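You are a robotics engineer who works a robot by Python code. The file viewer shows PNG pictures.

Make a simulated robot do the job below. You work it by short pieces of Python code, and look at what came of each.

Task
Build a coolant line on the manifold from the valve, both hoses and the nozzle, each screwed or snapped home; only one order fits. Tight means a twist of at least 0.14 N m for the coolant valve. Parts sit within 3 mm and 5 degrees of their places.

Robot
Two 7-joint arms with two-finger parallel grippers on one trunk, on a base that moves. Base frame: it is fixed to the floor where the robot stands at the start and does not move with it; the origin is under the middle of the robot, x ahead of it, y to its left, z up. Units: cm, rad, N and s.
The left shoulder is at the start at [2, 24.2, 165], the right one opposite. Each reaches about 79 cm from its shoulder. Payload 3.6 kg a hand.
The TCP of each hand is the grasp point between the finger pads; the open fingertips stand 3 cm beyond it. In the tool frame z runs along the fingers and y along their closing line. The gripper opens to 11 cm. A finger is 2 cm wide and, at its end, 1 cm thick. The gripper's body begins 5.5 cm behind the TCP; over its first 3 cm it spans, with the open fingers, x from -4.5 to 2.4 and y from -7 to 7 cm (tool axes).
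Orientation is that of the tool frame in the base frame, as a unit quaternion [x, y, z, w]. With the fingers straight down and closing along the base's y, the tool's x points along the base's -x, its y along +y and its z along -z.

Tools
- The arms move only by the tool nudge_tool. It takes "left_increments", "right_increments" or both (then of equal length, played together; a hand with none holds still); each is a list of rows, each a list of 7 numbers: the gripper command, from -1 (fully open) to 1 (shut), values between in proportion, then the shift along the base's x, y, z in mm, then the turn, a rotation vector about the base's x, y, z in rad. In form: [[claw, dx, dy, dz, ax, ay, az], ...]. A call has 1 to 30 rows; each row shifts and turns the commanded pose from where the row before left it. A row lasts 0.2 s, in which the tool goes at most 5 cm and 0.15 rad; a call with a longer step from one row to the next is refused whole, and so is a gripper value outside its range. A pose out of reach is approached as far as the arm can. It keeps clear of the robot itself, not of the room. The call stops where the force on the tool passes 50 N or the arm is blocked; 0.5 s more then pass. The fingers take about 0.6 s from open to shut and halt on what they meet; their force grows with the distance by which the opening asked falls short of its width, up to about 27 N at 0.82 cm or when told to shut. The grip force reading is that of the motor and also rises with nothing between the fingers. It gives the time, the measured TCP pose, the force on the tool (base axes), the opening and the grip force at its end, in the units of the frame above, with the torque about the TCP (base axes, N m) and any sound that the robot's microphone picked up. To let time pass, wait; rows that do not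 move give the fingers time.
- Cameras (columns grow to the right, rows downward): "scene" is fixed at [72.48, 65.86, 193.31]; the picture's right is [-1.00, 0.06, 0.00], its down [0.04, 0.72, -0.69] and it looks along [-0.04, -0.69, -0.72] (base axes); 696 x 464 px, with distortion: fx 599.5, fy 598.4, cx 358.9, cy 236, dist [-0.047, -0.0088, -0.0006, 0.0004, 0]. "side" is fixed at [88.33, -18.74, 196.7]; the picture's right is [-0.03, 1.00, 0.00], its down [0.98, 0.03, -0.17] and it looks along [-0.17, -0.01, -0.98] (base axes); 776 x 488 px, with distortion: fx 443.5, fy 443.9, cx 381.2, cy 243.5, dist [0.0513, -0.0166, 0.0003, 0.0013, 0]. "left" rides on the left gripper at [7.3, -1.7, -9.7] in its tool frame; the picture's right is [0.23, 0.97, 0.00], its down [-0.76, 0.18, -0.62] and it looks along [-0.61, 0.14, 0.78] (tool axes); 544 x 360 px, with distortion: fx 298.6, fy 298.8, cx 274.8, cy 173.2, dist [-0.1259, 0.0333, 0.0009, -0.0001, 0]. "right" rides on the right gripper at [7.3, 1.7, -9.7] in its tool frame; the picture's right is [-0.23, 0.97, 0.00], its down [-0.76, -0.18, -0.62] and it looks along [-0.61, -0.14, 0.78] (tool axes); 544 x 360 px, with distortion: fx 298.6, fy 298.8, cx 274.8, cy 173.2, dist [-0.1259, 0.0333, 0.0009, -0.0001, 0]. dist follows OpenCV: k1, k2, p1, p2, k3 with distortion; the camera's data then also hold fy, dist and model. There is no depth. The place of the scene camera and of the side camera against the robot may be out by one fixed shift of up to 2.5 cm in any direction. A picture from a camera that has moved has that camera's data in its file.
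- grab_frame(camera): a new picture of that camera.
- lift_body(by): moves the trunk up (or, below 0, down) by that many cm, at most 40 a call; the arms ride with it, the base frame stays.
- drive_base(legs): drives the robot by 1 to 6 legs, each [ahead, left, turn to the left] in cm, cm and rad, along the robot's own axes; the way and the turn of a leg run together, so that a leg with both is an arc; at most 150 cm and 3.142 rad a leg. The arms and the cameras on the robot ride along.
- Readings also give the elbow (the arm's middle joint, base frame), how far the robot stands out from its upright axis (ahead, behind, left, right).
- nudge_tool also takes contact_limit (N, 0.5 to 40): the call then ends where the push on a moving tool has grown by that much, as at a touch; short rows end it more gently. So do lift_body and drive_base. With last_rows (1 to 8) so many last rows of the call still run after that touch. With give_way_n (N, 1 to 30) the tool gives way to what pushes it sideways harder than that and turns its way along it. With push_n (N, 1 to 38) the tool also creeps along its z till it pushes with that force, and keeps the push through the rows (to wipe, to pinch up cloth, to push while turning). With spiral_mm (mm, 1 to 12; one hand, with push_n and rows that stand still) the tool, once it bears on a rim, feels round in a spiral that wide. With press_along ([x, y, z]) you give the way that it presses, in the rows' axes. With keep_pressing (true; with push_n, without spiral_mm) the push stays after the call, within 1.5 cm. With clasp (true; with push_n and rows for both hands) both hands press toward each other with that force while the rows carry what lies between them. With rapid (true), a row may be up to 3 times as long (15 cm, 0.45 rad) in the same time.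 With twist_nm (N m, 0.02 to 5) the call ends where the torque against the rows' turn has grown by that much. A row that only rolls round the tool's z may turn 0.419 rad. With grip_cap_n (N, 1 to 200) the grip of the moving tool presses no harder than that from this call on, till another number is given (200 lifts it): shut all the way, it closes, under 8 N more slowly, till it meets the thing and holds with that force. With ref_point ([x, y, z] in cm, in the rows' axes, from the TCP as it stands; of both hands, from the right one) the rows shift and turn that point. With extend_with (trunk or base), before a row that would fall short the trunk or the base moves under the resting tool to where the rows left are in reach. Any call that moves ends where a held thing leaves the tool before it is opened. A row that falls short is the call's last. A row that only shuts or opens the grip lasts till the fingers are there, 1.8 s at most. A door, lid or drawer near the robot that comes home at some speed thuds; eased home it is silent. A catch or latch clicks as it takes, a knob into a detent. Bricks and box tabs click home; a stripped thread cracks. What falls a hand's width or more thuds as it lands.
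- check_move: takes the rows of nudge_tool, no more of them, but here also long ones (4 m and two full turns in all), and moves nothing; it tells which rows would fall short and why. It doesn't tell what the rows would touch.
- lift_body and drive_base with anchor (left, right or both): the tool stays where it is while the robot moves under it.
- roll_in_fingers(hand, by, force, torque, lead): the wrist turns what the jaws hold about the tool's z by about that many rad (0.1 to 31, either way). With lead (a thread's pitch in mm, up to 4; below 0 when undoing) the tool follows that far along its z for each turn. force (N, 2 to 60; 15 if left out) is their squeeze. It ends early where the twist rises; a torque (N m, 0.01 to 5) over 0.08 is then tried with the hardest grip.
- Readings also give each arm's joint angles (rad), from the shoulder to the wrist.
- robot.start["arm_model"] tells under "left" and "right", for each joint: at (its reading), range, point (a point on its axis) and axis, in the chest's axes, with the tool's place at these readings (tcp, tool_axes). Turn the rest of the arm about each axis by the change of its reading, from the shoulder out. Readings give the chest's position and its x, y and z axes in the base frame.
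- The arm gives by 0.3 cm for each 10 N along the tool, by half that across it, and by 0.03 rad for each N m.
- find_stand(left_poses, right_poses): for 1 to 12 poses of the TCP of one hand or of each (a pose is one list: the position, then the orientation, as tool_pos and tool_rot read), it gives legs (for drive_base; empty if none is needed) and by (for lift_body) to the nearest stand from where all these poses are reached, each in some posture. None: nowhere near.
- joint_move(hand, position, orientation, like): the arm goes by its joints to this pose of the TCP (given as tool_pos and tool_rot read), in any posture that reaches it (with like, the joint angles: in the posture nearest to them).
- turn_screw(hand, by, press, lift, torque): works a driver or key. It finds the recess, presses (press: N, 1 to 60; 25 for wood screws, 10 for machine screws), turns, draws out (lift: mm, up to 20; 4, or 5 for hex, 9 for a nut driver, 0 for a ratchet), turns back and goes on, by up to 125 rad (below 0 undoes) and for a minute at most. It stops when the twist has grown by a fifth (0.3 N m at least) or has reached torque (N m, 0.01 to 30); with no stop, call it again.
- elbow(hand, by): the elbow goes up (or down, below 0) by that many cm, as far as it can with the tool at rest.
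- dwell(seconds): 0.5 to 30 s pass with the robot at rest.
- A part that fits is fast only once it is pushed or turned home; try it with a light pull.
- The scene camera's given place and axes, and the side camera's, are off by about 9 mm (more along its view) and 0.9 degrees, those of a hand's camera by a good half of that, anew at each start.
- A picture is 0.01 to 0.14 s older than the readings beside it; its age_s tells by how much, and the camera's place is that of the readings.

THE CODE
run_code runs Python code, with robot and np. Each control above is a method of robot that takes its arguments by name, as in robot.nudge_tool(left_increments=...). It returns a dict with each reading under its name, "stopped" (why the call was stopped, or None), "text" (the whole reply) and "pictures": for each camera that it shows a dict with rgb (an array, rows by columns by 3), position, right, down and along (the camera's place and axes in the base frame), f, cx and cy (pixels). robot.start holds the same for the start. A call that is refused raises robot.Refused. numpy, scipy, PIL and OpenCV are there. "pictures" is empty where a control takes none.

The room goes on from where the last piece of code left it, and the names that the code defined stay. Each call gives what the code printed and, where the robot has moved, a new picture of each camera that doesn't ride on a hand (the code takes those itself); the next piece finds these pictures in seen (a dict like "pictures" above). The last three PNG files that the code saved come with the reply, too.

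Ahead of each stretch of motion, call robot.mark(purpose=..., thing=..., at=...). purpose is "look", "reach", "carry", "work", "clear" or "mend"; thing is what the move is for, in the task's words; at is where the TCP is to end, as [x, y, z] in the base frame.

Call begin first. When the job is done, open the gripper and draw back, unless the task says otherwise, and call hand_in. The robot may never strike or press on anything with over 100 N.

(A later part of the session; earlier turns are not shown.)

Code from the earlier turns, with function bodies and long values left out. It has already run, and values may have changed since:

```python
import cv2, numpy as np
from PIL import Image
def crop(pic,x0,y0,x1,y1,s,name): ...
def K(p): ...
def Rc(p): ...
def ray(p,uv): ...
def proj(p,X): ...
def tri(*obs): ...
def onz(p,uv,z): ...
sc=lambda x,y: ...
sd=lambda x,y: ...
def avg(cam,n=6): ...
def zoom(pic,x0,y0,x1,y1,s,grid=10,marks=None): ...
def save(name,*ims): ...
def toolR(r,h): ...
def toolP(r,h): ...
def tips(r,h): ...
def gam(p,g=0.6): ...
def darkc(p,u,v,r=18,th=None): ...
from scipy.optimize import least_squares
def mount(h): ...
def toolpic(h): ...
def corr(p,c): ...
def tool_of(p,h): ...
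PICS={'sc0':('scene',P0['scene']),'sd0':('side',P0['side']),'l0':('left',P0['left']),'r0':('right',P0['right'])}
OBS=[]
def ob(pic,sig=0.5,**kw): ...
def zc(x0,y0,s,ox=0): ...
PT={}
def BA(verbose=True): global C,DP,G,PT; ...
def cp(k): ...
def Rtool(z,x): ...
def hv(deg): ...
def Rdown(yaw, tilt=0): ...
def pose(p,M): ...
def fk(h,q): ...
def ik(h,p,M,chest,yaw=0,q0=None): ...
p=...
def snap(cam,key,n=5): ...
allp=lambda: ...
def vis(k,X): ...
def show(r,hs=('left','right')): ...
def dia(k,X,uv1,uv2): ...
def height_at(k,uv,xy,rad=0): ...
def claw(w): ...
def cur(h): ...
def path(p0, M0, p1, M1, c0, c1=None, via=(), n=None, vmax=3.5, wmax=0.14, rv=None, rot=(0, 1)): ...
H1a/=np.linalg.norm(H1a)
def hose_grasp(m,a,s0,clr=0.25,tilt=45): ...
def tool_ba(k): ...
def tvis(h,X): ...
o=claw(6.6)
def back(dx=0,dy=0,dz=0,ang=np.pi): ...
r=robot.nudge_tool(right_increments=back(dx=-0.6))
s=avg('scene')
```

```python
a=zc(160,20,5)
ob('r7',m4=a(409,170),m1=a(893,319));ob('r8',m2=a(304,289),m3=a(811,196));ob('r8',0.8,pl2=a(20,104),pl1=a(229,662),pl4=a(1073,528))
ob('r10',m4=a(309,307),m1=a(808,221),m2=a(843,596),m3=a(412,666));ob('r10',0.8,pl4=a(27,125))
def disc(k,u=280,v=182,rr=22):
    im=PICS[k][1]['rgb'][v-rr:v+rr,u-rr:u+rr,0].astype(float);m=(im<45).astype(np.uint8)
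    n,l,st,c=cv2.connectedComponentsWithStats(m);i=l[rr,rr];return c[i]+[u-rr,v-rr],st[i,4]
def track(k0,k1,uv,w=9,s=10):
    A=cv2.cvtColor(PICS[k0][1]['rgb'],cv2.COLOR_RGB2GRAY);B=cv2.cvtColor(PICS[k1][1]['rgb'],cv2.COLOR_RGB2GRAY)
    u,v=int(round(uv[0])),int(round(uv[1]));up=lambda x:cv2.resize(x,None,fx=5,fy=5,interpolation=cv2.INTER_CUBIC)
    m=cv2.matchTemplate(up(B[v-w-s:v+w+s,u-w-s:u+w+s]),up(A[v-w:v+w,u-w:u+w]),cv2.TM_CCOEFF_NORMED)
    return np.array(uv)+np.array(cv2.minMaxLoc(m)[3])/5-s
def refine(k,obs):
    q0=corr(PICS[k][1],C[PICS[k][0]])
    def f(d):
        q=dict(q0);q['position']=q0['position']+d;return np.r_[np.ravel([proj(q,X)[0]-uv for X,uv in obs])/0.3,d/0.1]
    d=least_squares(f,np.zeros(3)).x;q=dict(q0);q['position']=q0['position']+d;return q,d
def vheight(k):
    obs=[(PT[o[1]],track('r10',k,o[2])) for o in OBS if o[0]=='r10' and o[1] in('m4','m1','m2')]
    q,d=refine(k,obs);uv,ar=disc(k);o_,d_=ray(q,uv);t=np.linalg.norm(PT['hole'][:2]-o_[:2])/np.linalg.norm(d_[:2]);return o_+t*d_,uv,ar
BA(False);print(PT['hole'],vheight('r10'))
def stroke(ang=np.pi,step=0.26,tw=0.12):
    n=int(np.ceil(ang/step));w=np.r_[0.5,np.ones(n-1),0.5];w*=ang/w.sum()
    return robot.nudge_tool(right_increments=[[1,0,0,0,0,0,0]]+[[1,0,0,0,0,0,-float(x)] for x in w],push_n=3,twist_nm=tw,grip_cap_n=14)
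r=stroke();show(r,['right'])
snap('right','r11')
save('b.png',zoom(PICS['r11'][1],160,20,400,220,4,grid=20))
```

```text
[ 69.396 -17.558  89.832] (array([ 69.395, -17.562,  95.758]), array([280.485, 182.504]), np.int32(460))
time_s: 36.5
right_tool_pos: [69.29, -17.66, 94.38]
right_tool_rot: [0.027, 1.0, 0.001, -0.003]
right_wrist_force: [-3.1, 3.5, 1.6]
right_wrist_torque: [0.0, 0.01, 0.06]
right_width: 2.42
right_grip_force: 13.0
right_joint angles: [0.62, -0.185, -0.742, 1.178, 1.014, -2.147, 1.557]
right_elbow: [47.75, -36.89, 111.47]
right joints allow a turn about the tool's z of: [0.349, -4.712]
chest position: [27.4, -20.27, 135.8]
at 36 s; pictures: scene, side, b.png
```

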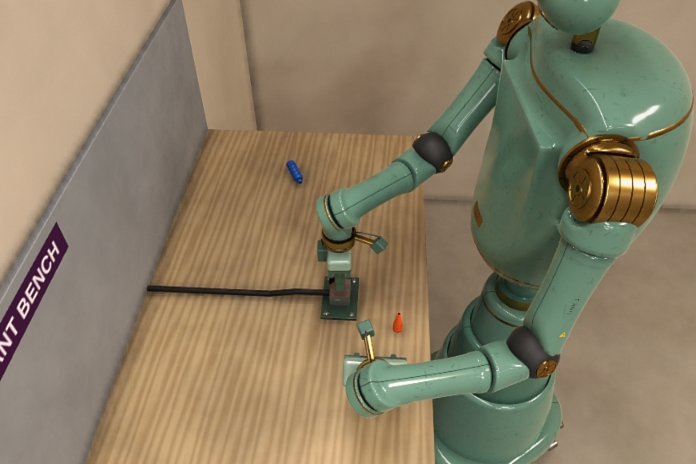

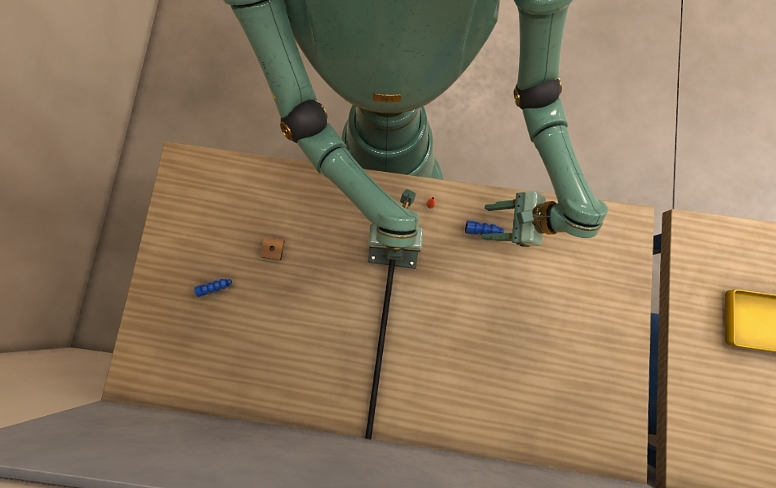

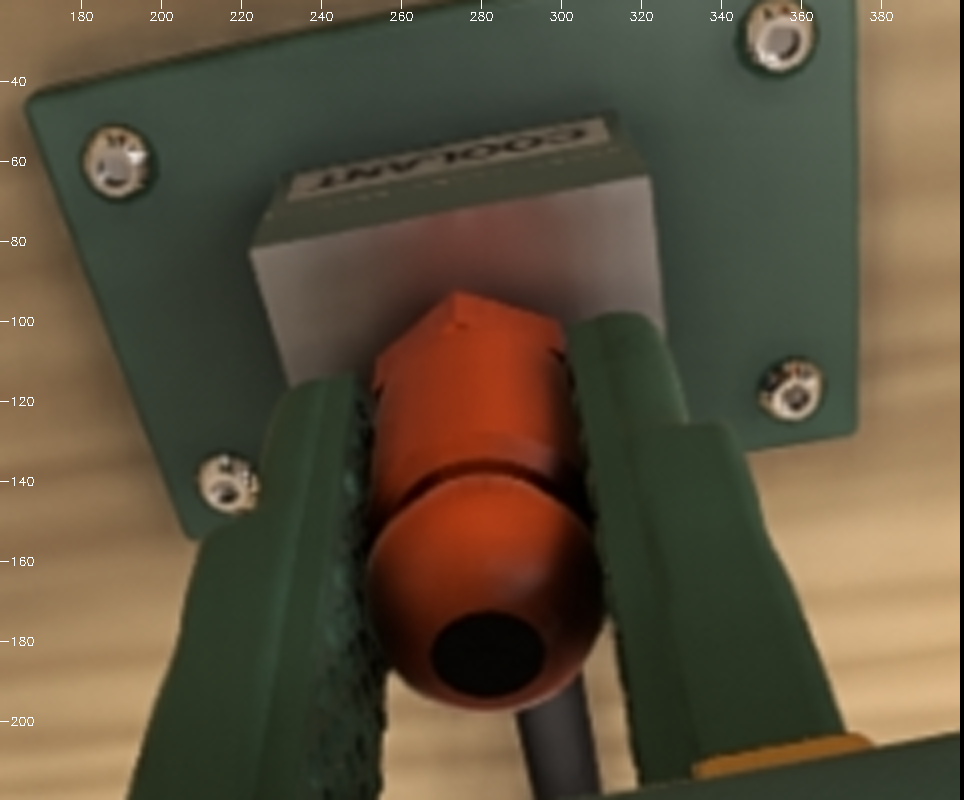

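```python
ns=12
def cycle(step=0.26):
    global r,ns
    F=np.array(r['right_wrist_force'])
    rows=back();rows[1][1]=float(np.clip(F[0]*0.08,-.5,.5));rows[1][2]=float(np.clip(F[1]*0.08,-.5,.5))
    r=robot.nudge_tool(right_increments=rows);assert r['stopped'] is None,r['text']
    k='s%d'%ns;ns+=1;snap('right',k,3);print(k,r['right_tool_pos'],r['right_tool_rot'],vheight(k))
    im1=zoom(PICS[k][1],160,20,400,220,3,grid=20)
    r=stroke(step=step);print(r['stopped'],r['right_tool_pos'],r['right_wrist_force'],r['right_wrist_torque'],r['right_width'],[l for l in r['text'].split('\n') if 'sound' in l or 'hear' in l])
    p=avg('right',3);save('b.png',im1,zoom(p,160,20,400,220,3,grid=20));SP[k]=PICS.pop(k)
SP={}
cycle()
```

```text
s12 [69.37, -17.67, 94.34] [1.0, -0.025, 0.004, 0.001] (array([ 69.393, -17.571,  95.688]), array([279.712, 183.105]), np.int32(476))
None [69.38, -17.61, 94.31] [-0.9, 2.7, 3.8] [0.01, 0.03, 0.05] 2.4 []
at 45 s; pictures: scene, side, b.png
```

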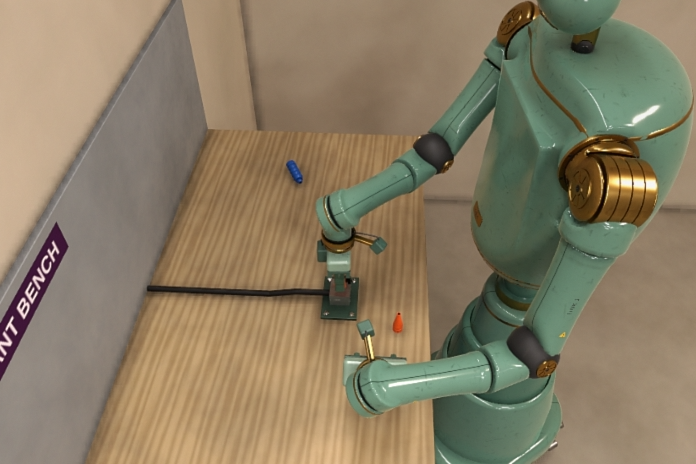

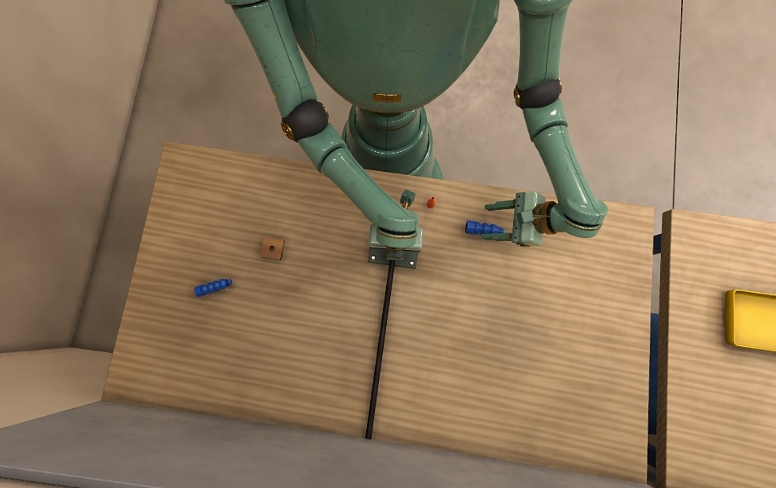

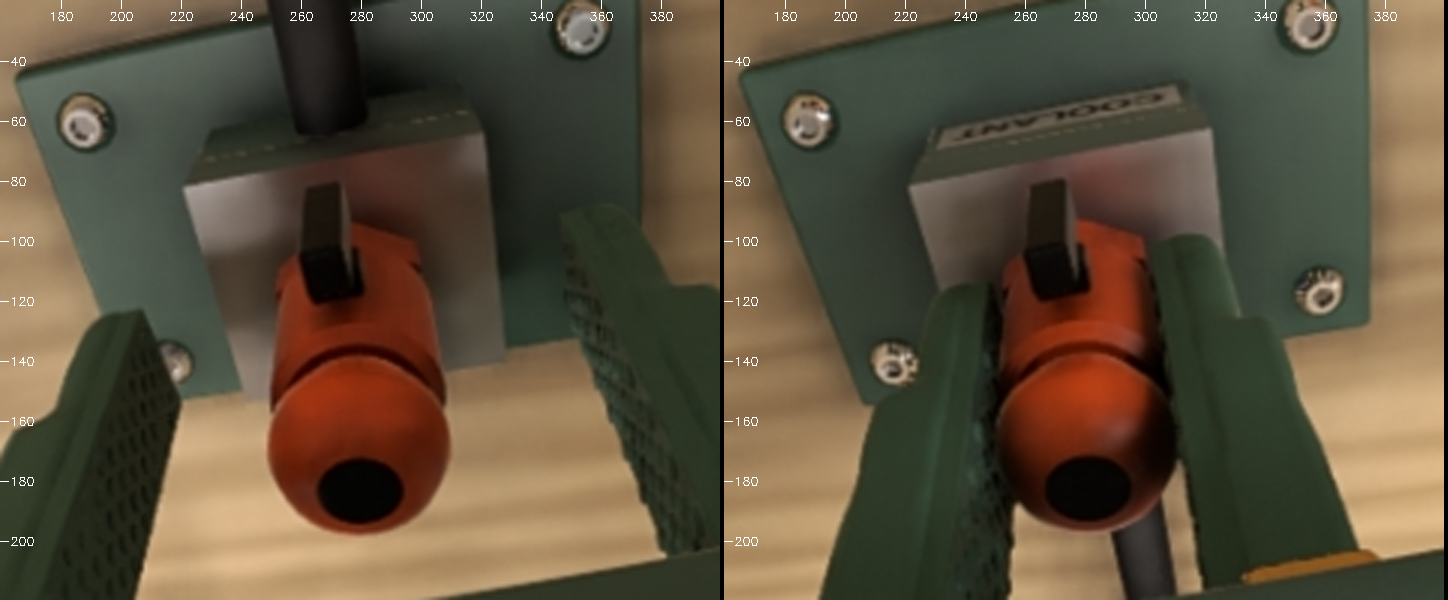

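```python
for i in range(3):
    cycle()
    if r['stopped'] or abs(r['right_wrist_torque'][2])>0.1: print(r['text']);break
```

```text
s13 [69.21, -17.6, 94.17] [1.0, -0.026, 0.006, 0.002] (array([ 69.399, -17.547,  95.614]), array([277.731, 181.218]), np.int32(490))
None [69.4, -17.63, 94.16] [2.0, 2.0, 2.5] [0.03, 0.03, 0.06] 2.41 []
s14 [69.34, -17.67, 94.08] [1.0, -0.026, 0.004, 0.0] (array([ 69.399, -17.548,  95.549]), array([279.893, 183.506]), np.int32(494))
None [69.24, -17.53, 93.94] [1.5, 1.5, 3.9] [0.02, -0.01, 0.02] 2.56 []
s15 [69.29, -17.6, 93.93] [1.0, -0.024, 0.004, 0.002] (array([ 69.396, -17.558,  95.533]), array([279.658, 189.059]), np.int32(494))
None [69.37, -17.56, 93.82] [-1.0, 0.1, 4.1] [0.01, 0.03, 0.03] 2.57 []
at 71 s; pictures: scene, side, b.png
```

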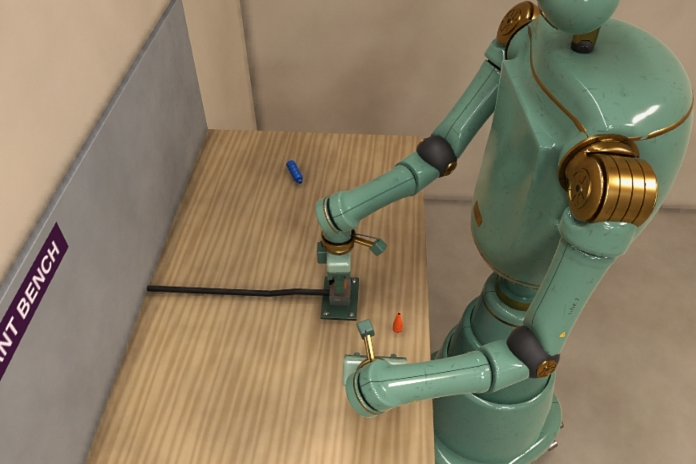

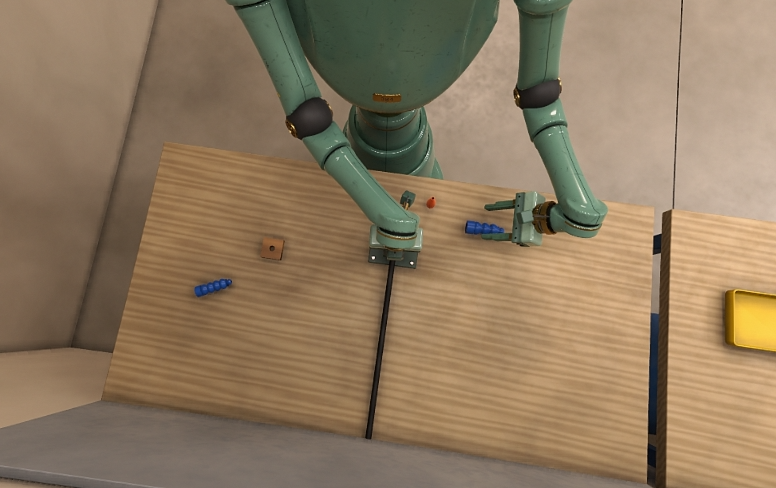

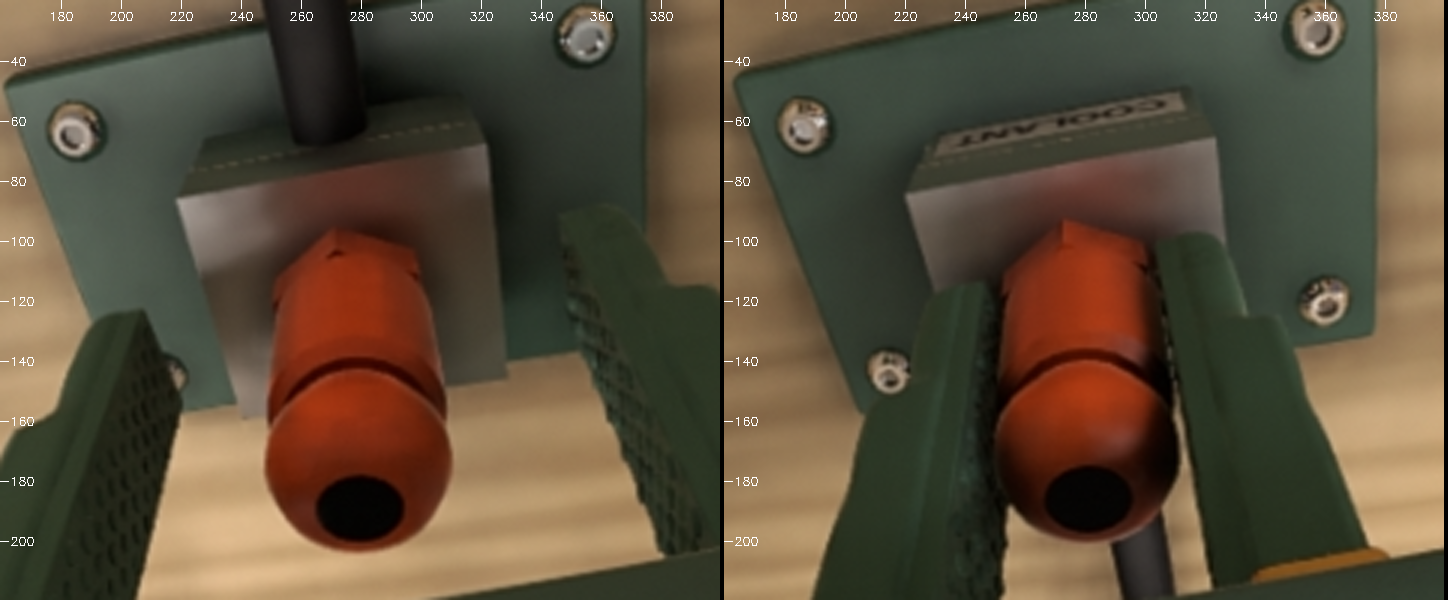

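```python
show(r,['right'])
save('a.png',*[zoom(SP[k],210,50,350,210,2.5,grid=20) for k in('s12','s13','s14','s15')])
p=avg('right');save('b.png',zoom(gam(PICS['r11'][1]),210,50,350,210,5,grid=20),zoom(gam(p),210,50,350,210,5,grid=20))
s=avg('scene');save('c.png',zoom(s,310,250,370,325,10))
```

```text
time_s: 71.3
right_tool_pos: [69.37, -17.56, 93.82]
right_tool_rot: [0.027, 1.0, -0.001, -0.002]
right_wrist_force: [-1.0, 0.1, 4.1]
right_wrist_torque: [0.01, 0.03, 0.03]
right_width: 2.57
right_grip_force: 13.1
right_joint angles: [0.593, -0.227, -0.675, 1.148, 0.923, -2.135, 1.497]
right_elbow: [47.35, -35.92, 111.25]
right joints allow a turn about the tool's z of: [0.0, -4.712]
chest position: [27.41, -20.21, 135.79]
Traceback (most recent call last):
  File "code30", line 3, in <module>
    save('a.png',*[zoom(SP[k],210,50,350,210,2.5,grid=20) for k in('s12','s13','s14','s15')])
                   ~~~~^^^^^^^^^^^^^^^^^^^^^^^^^^^^^^^^^^
  File "code4", line 3, in zoom
    im=pic['rgb'][y0:y1,x0:x1]
       ~~~^^^^^^^
TypeError: tuple indices must be integers or slices, not str
at 71 s; pictures: none, as the robot has not moved
```

```python
save('a.png',*[zoom(SP[k][1],210,50,350,210,2.5,grid=20) for k in('s12','s13','s14','s15')])
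p=avg('right');save('b.png',zoom(gam(PICS['r11'][1]),210,50,350,210,5,grid=20),zoom(gam(p),210,50,350,210,5,grid=20))
s=avg('scene');save('c.png',zoom(s,310,250,370,325,10))
```

```text
at 71 s; pictures: a.png, b.png, c.png
```

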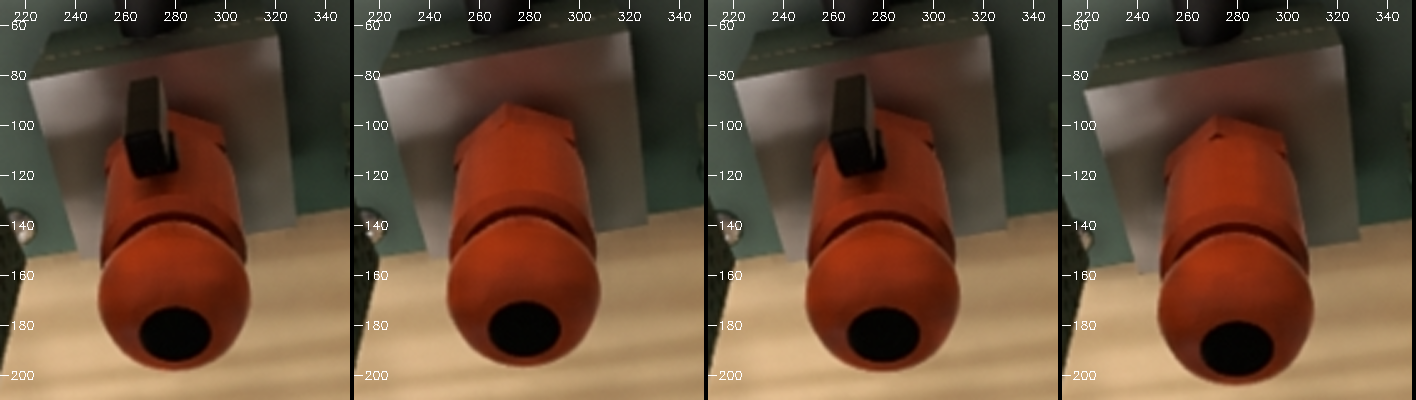

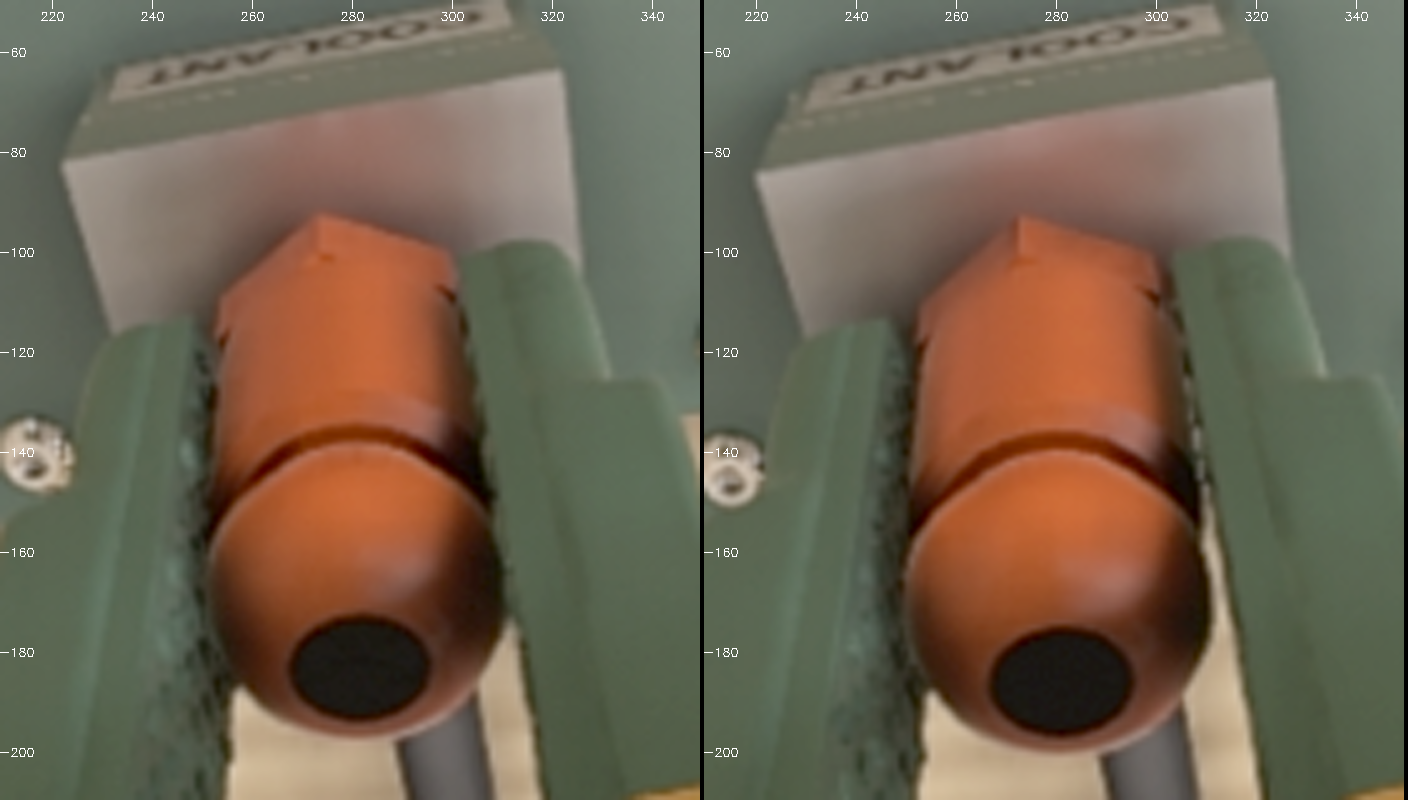

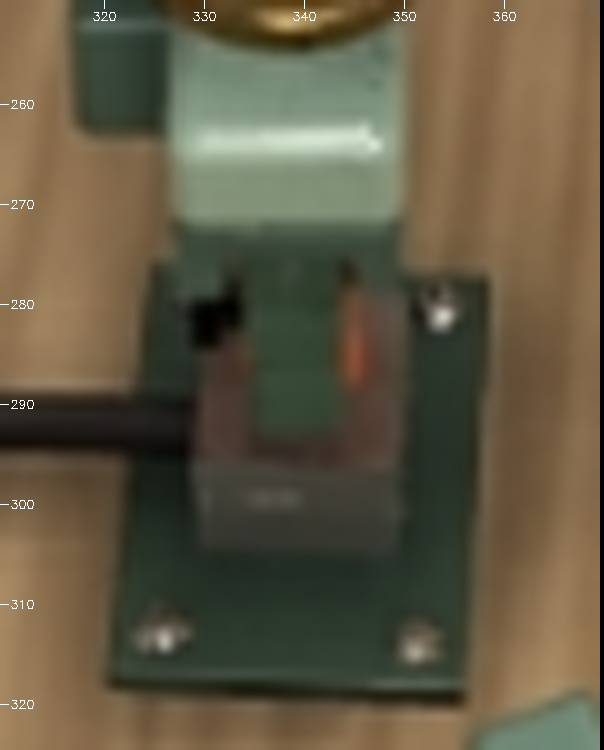

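```python
def cycle(step=0.26,ang=np.pi,dz=0.4):
    global r,ns
    F=np.array(r['right_wrist_force'])
    rows=back();rows[1][1]=float(np.clip(F[0]*0.08,-.5,.5));rows[1][2]=float(np.clip(F[1]*0.08,-.5,.5))
    for x in rows[1:]:x[3]=dz/(len(rows)-1)
    r=robot.nudge_tool(right_increments=rows);assert r['stopped'] is None,r['text']
    k='s%d'%ns;ns+=1;snap('right',k,3);print(k,r['right_tool_pos'],r['right_tool_rot'],vheight(k))
    im1=zoom(PICS[k][1],160,20,400,220,3,grid=20)
    r=stroke(ang=ang,step=step);show(r,['right'])
    p=avg('right',3);save('b.png',im1,zoom(p,160,20,400,220,3,grid=20));SP[k]=PICS.pop(k)
cycle(step=0.2,ang=2.7,dz=2.0)
```

```text
s16 [69.16, -17.5, 93.91] [1.0, -0.027, 0.002, 0.0] (array([ 69.396, -17.558,  95.436]), array([280.695, 183.474]), np.int32(485))
time_s: 80.2
right_tool_pos: [69.44, -17.62, 93.86]
right_tool_rot: [-0.19, 0.982, -0.002, -0.001]
right_wrist_force: [5.7, -0.8, 0.8]
right_wrist_torque: [-0.06, -0.16, 0.03]
right_width: 2.6
right_grip_force: 13.2
right_joint angles: [0.62, -0.192, -0.744, 1.157, 0.988, -2.122, 1.101]
right_elbow: [47.63, -36.69, 111.71]
right joints allow a turn about the tool's z of: [0.349, -4.189]
chest position: [27.61, -20.33, 135.84]
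at 80 s; pictures: scene, side, b.png
```

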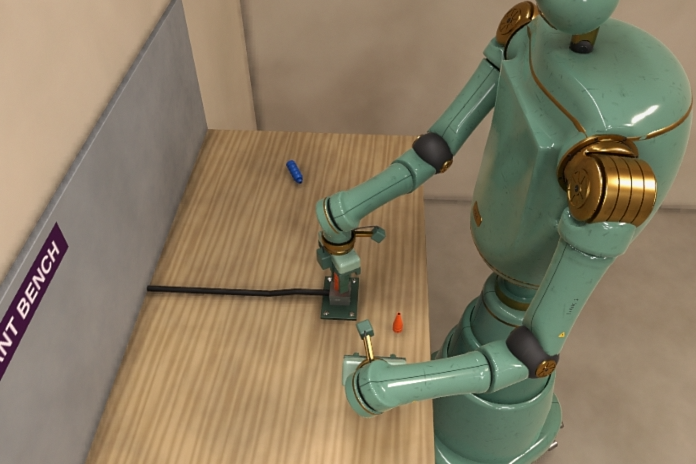

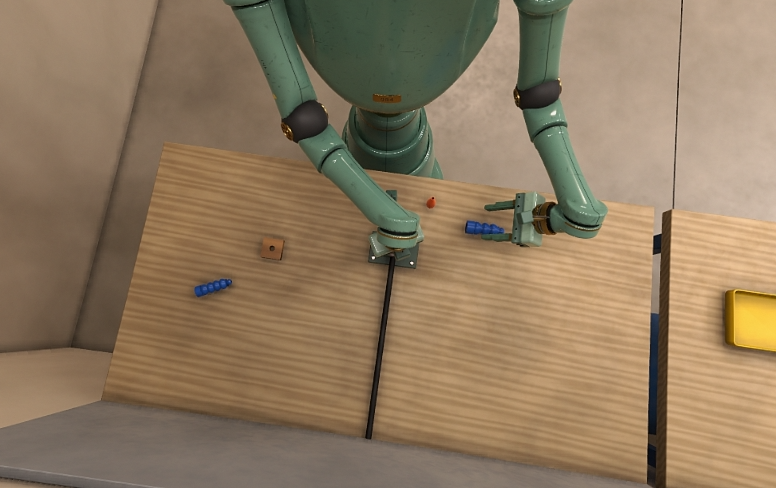

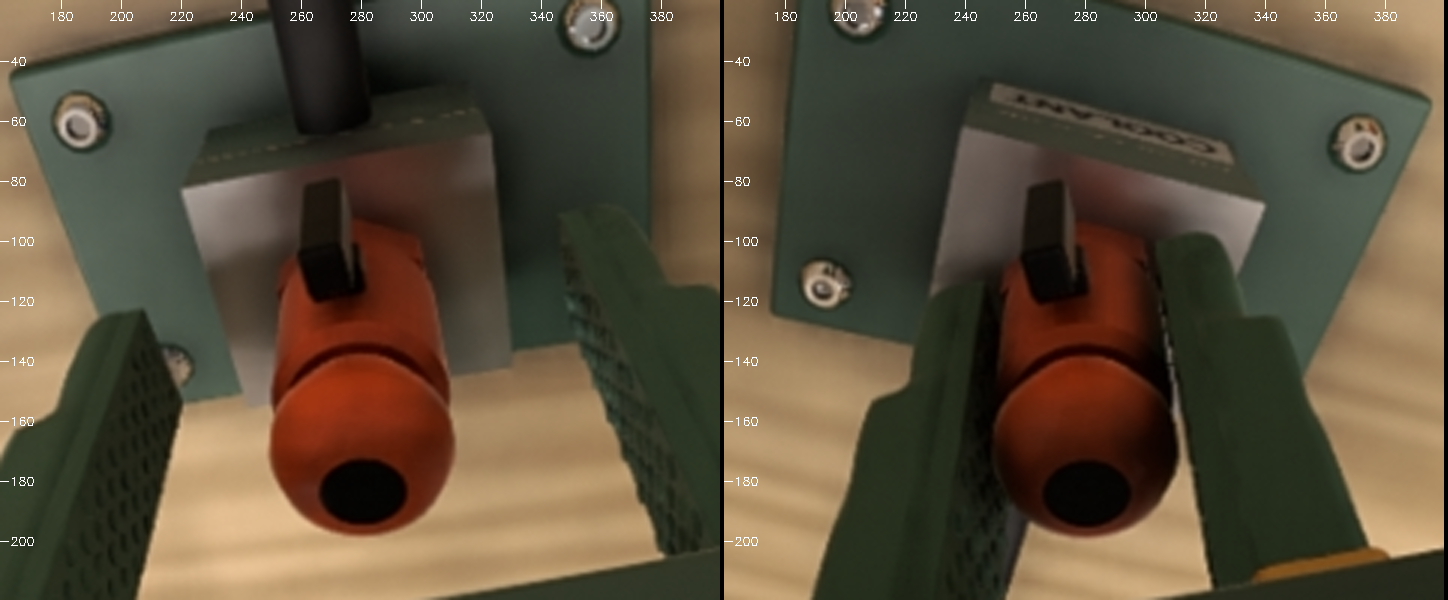

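```python
def vheight(k):
    q=cp(k);uv,ar=disc(k);o_,d_=ray(q,uv);t=np.linalg.norm(PT['hole'][:2]-o_[:2])/np.linalg.norm(d_[:2]);return o_+t*d_,uv,ar
cycle(step=0.2,dz=1.5)
```

```text
s17 [69.21, -17.58, 93.91] [0.981, 0.193, 0.001, -0.001] (array([ 69.41 , -17.631,  95.281]), array([282.385, 181.683]), np.int32(486))
time_s: 89.7
right_tool_pos: [69.28, -17.57, 93.94]
right_tool_rot: [-0.328, 0.945, -0.002, -0.003]
right_wrist_force: [0.2, -3.1, -0.5]
right_wrist_torque: [0.03, 0.01, -0.13]
right_width: 2.4
right_grip_force: 13.2
right_joint angles: [0.644, -0.169, -0.794, 1.155, 1.042, -2.114, 0.845]
right_elbow: [48.32, -37.51, 111.95]
right joints allow a turn about the tool's z of: [0.698, -3.84]
chest position: [27.55, -20.39, 135.9]
stopped in row 18 (right hand): the torque grew by the amount asked; the commanded pose is now the measured one
at 90 s; pictures: scene, side, b.png
```

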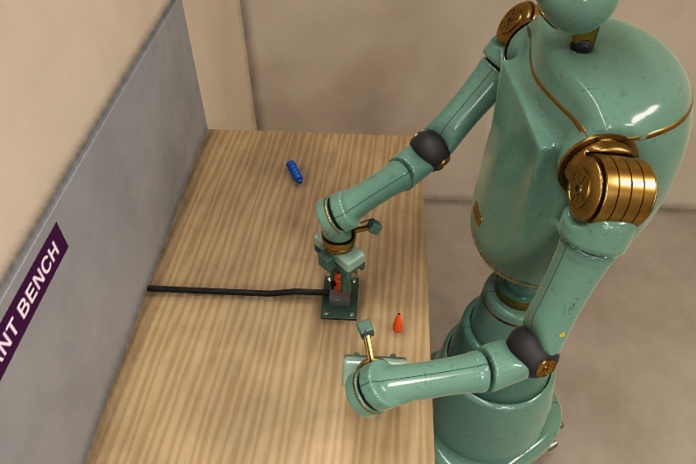

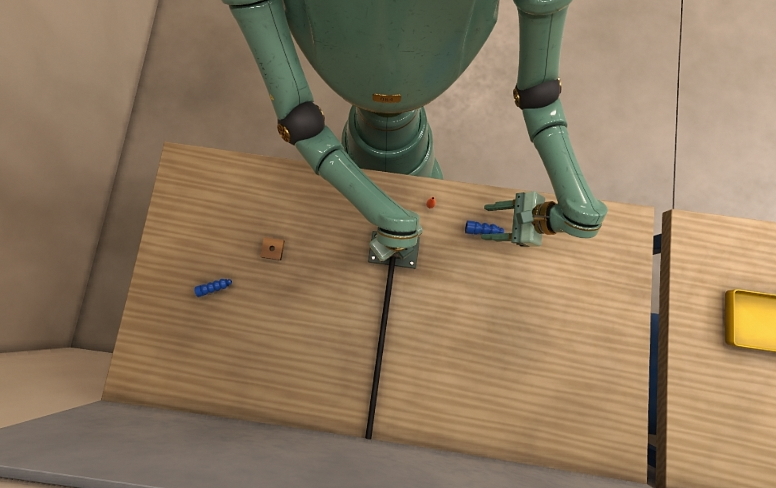

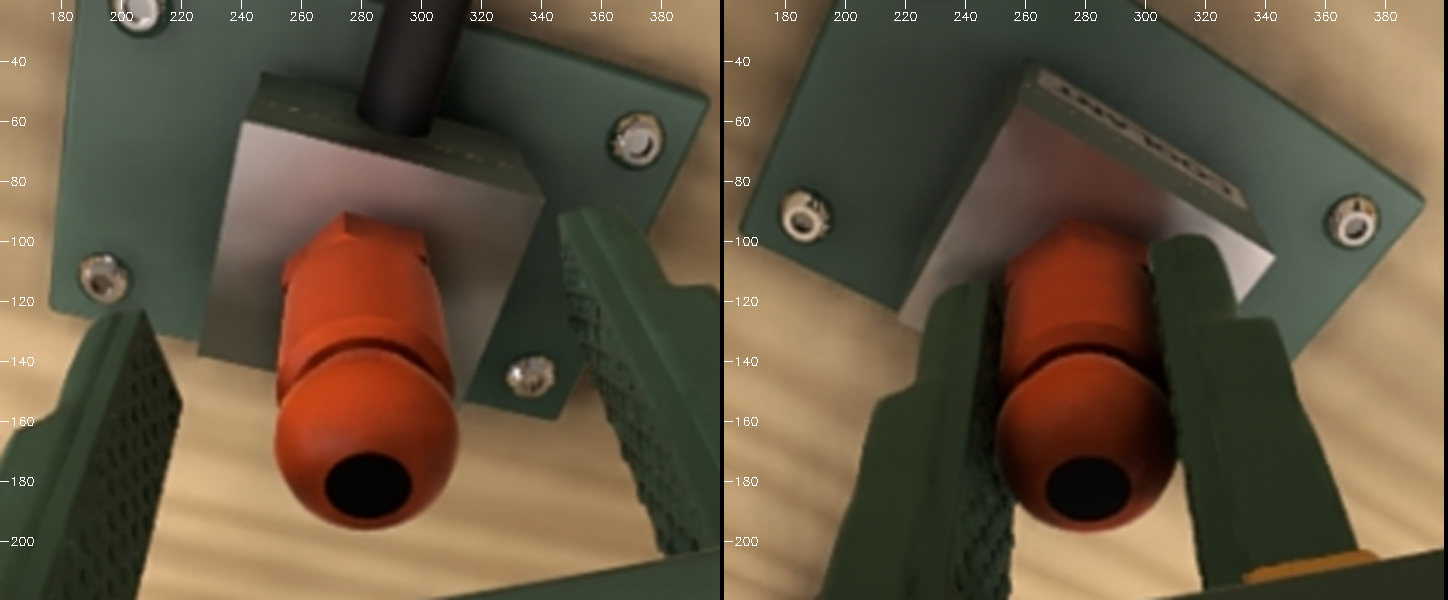

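```python
def yaw(r,h='right'):
    M=toolR(r,h);return np.arctan2(-M[1,0],-M[0,0])
pA=avg('right',3);print(yaw(r))
for i in range(4):
    st=0.03 if i==0 or r['right_wrist_torque'][2]<0.12 else 0.02
    r=robot.nudge_tool(right_increments=[[1,0,0,0,0,0,-st]]*2,grip_cap_n=22)
    print(yaw(r),r['right_wrist_torque'],r['right_wrist_force'],r['right_width'],r['stopped'])
    if r['right_wrist_torque'][2]>0.19:break
show(r,['right'])
p=avg('right',3);save('b.png',zoom(pA,210,50,350,210,5,grid=20),zoom(p,210,50,350,210,5,grid=20))
```

```text
0.6681536739287874
0.6302169192319946 [0.06, -0.03, 0.24] [-1.7, -4.5, 1.3] 2.35 None
time_s: 90.3
right_tool_pos: [69.29, -17.57, 93.94]
right_tool_rot: [-0.31, 0.951, -0.002, -0.004]
right_wrist_force: [-1.7, -4.5, 1.3]
right_wrist_torque: [0.06, -0.03, 0.24]
right_width: 2.35
right_grip_force: 20.9
right_joint angles: [0.642, -0.175, -0.785, 1.152, 1.035, -2.115, 0.881]
right_elbow: [48.26, -37.11, 111.97]
right joints allow a turn about the tool's z of: [0.524, -4.014]
chest position: [27.5, -20.41, 135.9]
at 90 s; pictures: scene, side, b.png
```

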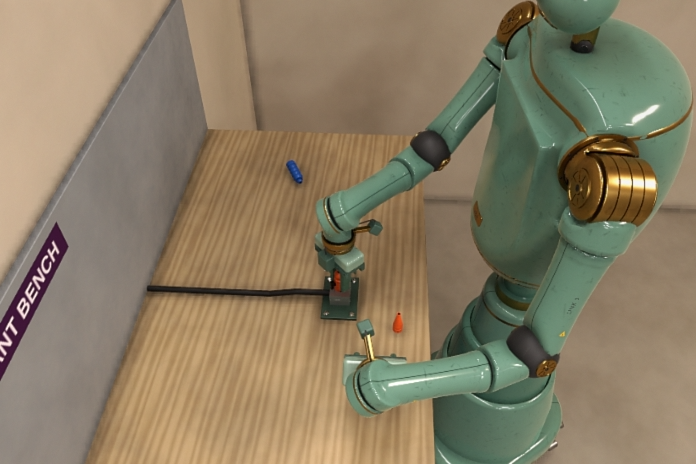

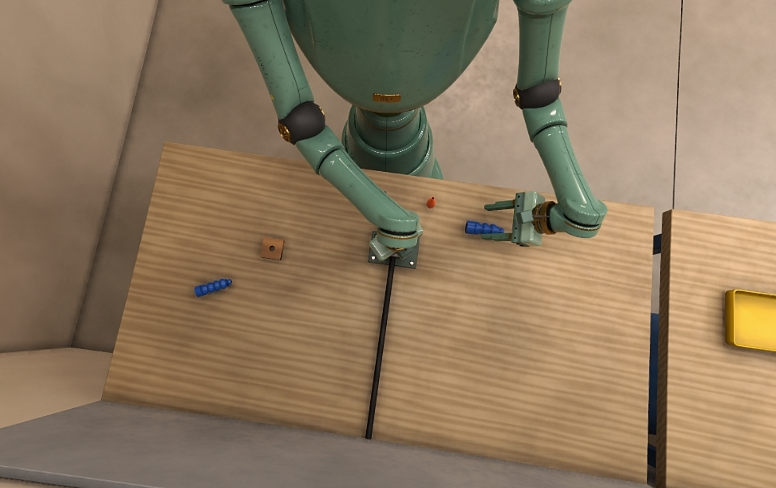

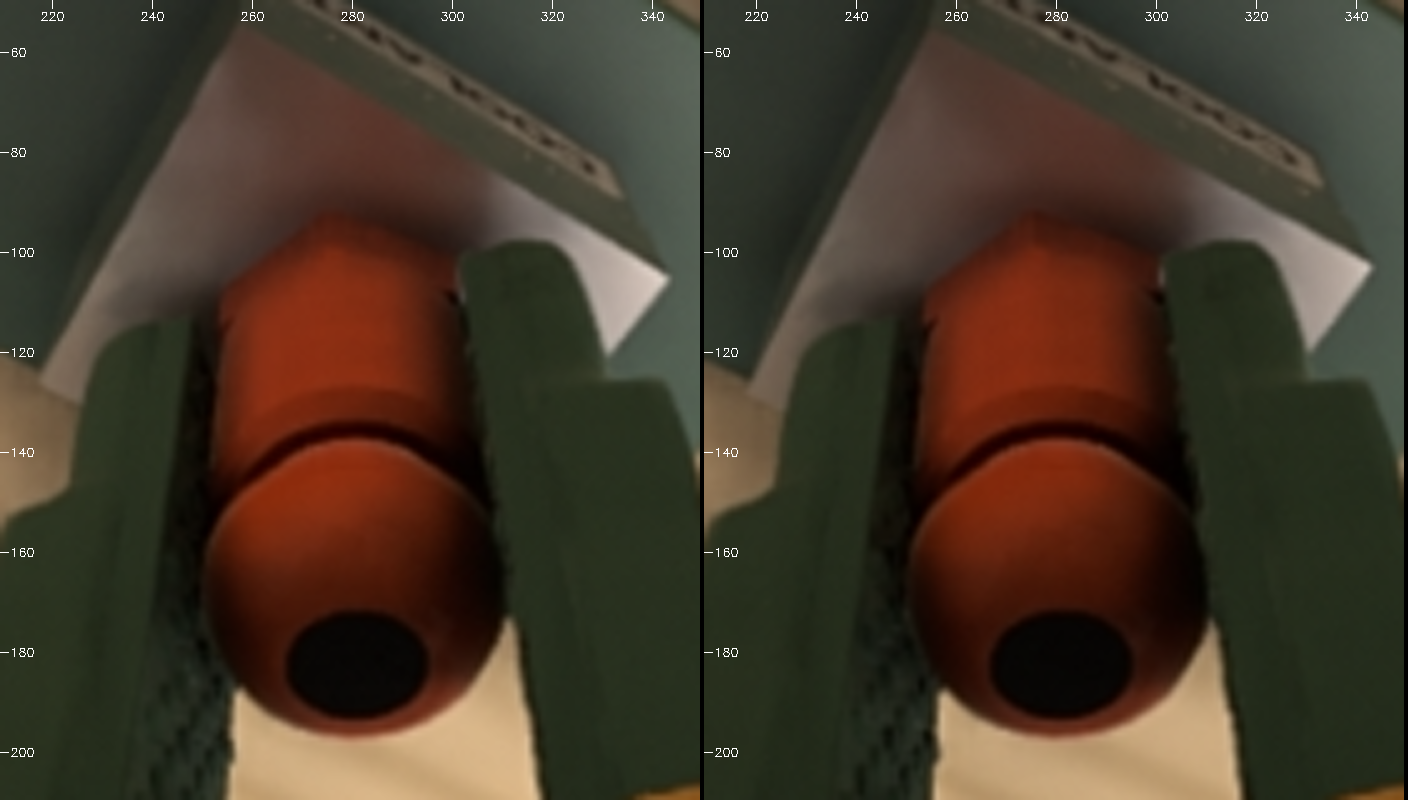

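```python
r=robot.dwell(seconds=0.5);show(r,['right']);print(yaw(r))
snap('right','r12');save('b.png',zoom(gam(PICS['r12'][1],0.7),160,20,400,220,5,grid=20,marks=vis('r12',allp())))
```

```text
time_s: 90.8
right_tool_pos: [69.29, -17.57, 93.94]
right_tool_rot: [-0.31, 0.951, -0.003, -0.004]
right_wrist_force: [-2.1, -3.3, 0.8]
right_mean force: [-1.79, -4.09, 1.34]
right_wrist_torque: [0.02, -0.01, 0.2]
right_width: 2.35
right_grip_force: 20.9
right_joint angles: [0.642, -0.175, -0.785, 1.152, 1.035, -2.115, 0.881]
right_elbow: [48.26, -37.11, 111.97]
chest position: [27.5, -20.41, 135.9]
0.6302075139601775
at 91 s; pictures: scene, side, b.png
```

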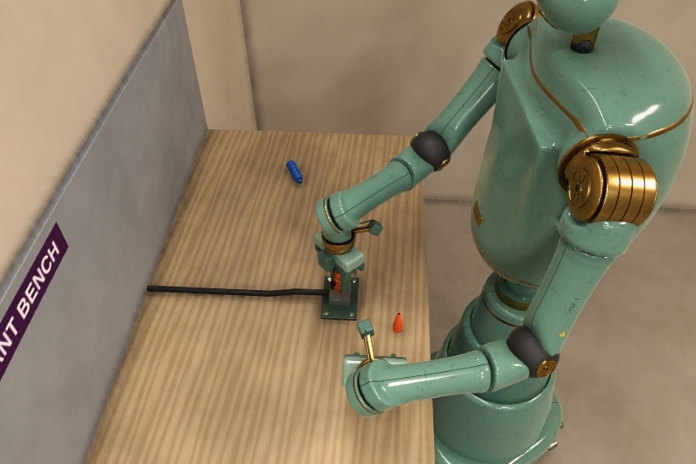

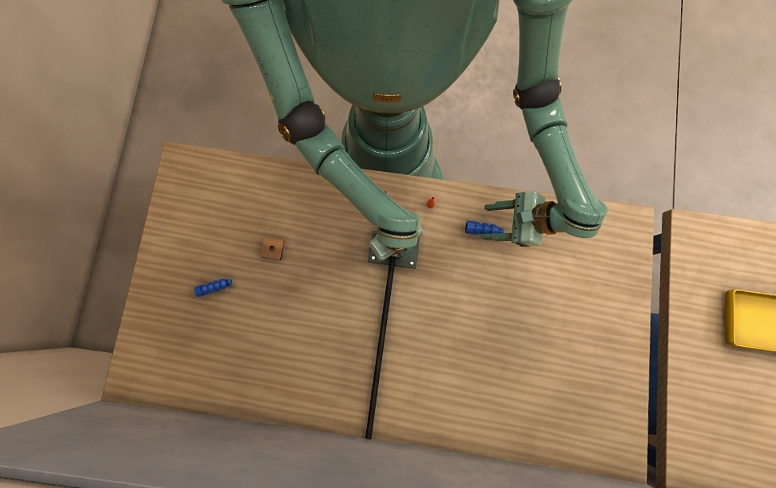

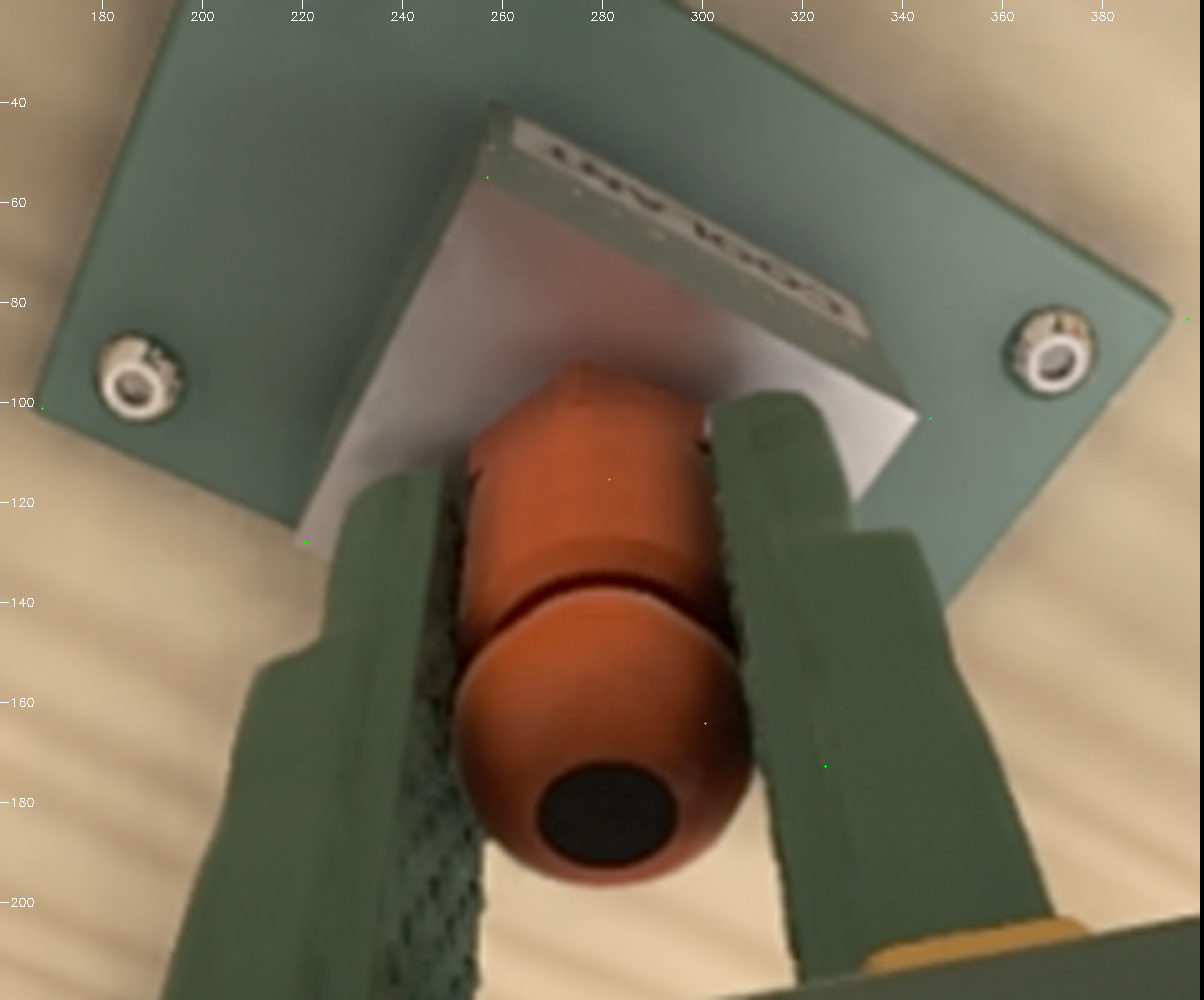

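```python
TZ=85.82
def bluemask(p,s=4):
    im=cv2.resize(p['rgb'],None,fx=s,fy=s,interpolation=cv2.INTER_CUBIC).astype(float)
    return ((im[...,2]-im[...,0])>5).astype(np.uint8)
def rectify(q,m,a,s0=-1.5,s1=11,wd=2.5,res=0.025):
    # view of the plane through the axis that faces the camera
    n=np.cross(a,q['position']-m);n/=np.linalg.norm(n)
    S,W=np.meshgrid(np.arange(s0,s1,res),np.arange(-wd,wd,res))
    uv=proj(q,(m+S[...,None]*a+W[...,None]*n).reshape(-1,3)).reshape(*S.shape,2).astype(np.float32)
    return cv2.remap(q['rgb'],uv[...,0],uv[...,1],cv2.INTER_CUBIC),S[0],W[:,0],n
def profile(q,m,a,ss,col='blue'):
    im,S,W,n=rectify(q,m,a);f=im.astype(float);M=(f[...,2]-f[...,0]>5) if col=='blue' else (f[...,0]>1.8*f[...,1])
    out=[]
    for s in ss:
        c=M[:,np.argmin(abs(S-s))]
        if c.any():out.append((s,(W[c].max()+W[c].min())/2,W[c].max()-W[c].min()))
    im=im.copy();im[len(W)//2,::3]=255
    for s in range(-1,11):im[:8,np.argmin(abs(S-s))]=255;cv2.putText(im,str(s),(int(np.argmin(abs(S-s)))-4,20),0,0.35,(255,255,255),1)
    return np.array(out),cv2.resize(im,None,fx=2,fy=2),n
snap('left','l4')
H1m=np.array([63.25,0.36,TZ+1.6]);ims=[]
for k in('l4','l1','l0'):
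    o_,im,n=profile(cp(k),H1m,H1a,[0.5,1,1.5,2.5,4.5,6.5,8.4]);print(k,n,'\n',o_.T);ims.append(im)
Image.fromarray(np.vstack(ims)).save('a.png')
H2m=np.array([81.5,-65.3,TZ+1.28]);H2a=np.array([78.78-81.5,-57.6+65.3,0]);H2a/=np.linalg.norm(H2a);ims=[]
for k in('r1','r2','sd0'):
    o_,im,n=profile(cp(k),H2m,H2a,[0.5,1,2,3.5,5,6.6,8.1]);print(k,n,'\n',o_.T);ims.append(im)
Image.fromarray(np.vstack(ims)).save('b.png')
print(cur('left'),tool_of(PICS['l4'][1],'left')[0],tool_of(PICS['l3'][1],'left')[0])
```

```text
l4 [ 0.99  -0.107 -0.087] 
 [[ 0.5    1.     1.5    2.5    4.5    6.5    8.4  ]
 [ 0.012  0.012  0.012 -0.    -0.    -0.     0.075]
 [ 3.275  3.275  3.075  3.05   3.1    3.1    4.8  ]]
l1 [ 0.978 -0.106  0.181] 
 [[ 0.5    1.     1.5    2.5    4.5    6.5    8.4  ]
 [ 0.012  0.025  0.012 -0.    -0.013  0.012 -0.   ]
 [ 3.275  3.35   3.375  3.25   3.225  3.175  1.95 ]]
l0 [ 0.743 -0.08   0.665] 
 [[0.5   1.    1.5   2.5   4.5   6.5   8.4  ]
 [0.075 0.05  0.062 0.037 0.037 0.062 0.05 ]
 [3.2   3.25  3.175 3.175 3.225 3.175 1.85 ]]
r1 [0.849 0.3   0.435] 
 [[ 0.5    1.     2.     3.5    5.     6.6    8.1  ]
 [-0.    -0.013 -0.    -0.013 -0.    -0.013 -0.013]
 [ 2.65   2.675  2.65   2.625  2.6    2.625  1.425]]
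r2 [0.75  0.265 0.606] 
 [[ 0.5    1.     2.     3.5    5.     6.6    8.1  ]
 [ 0.037  0.05   0.025  0.012  0.012  0.025 -0.013]
 [ 2.575  2.6    2.6    2.625  2.575  2.6    1.425]]
sd0 [ 0.926  0.327 -0.19 ] 
 [[ 0.5    1.     2.     3.5    5.     6.6    8.1  ]
 [-0.05  -0.025 -0.025 -0.013 -0.    -0.025  0.05 ]
 [ 2.7    2.7    2.65   2.625  2.65   2.55   1.45 ]]
(array([63.614,  5.473, 95.823]), array([[-0.077, -0.994, -0.079],
       [-0.702,  0.11 , -0.703],
       [ 0.708,  0.001, -0.707]])) [63.639  5.446 95.907] [63.66   5.45  95.937]
at 91 s; pictures: a.png, b.png
```

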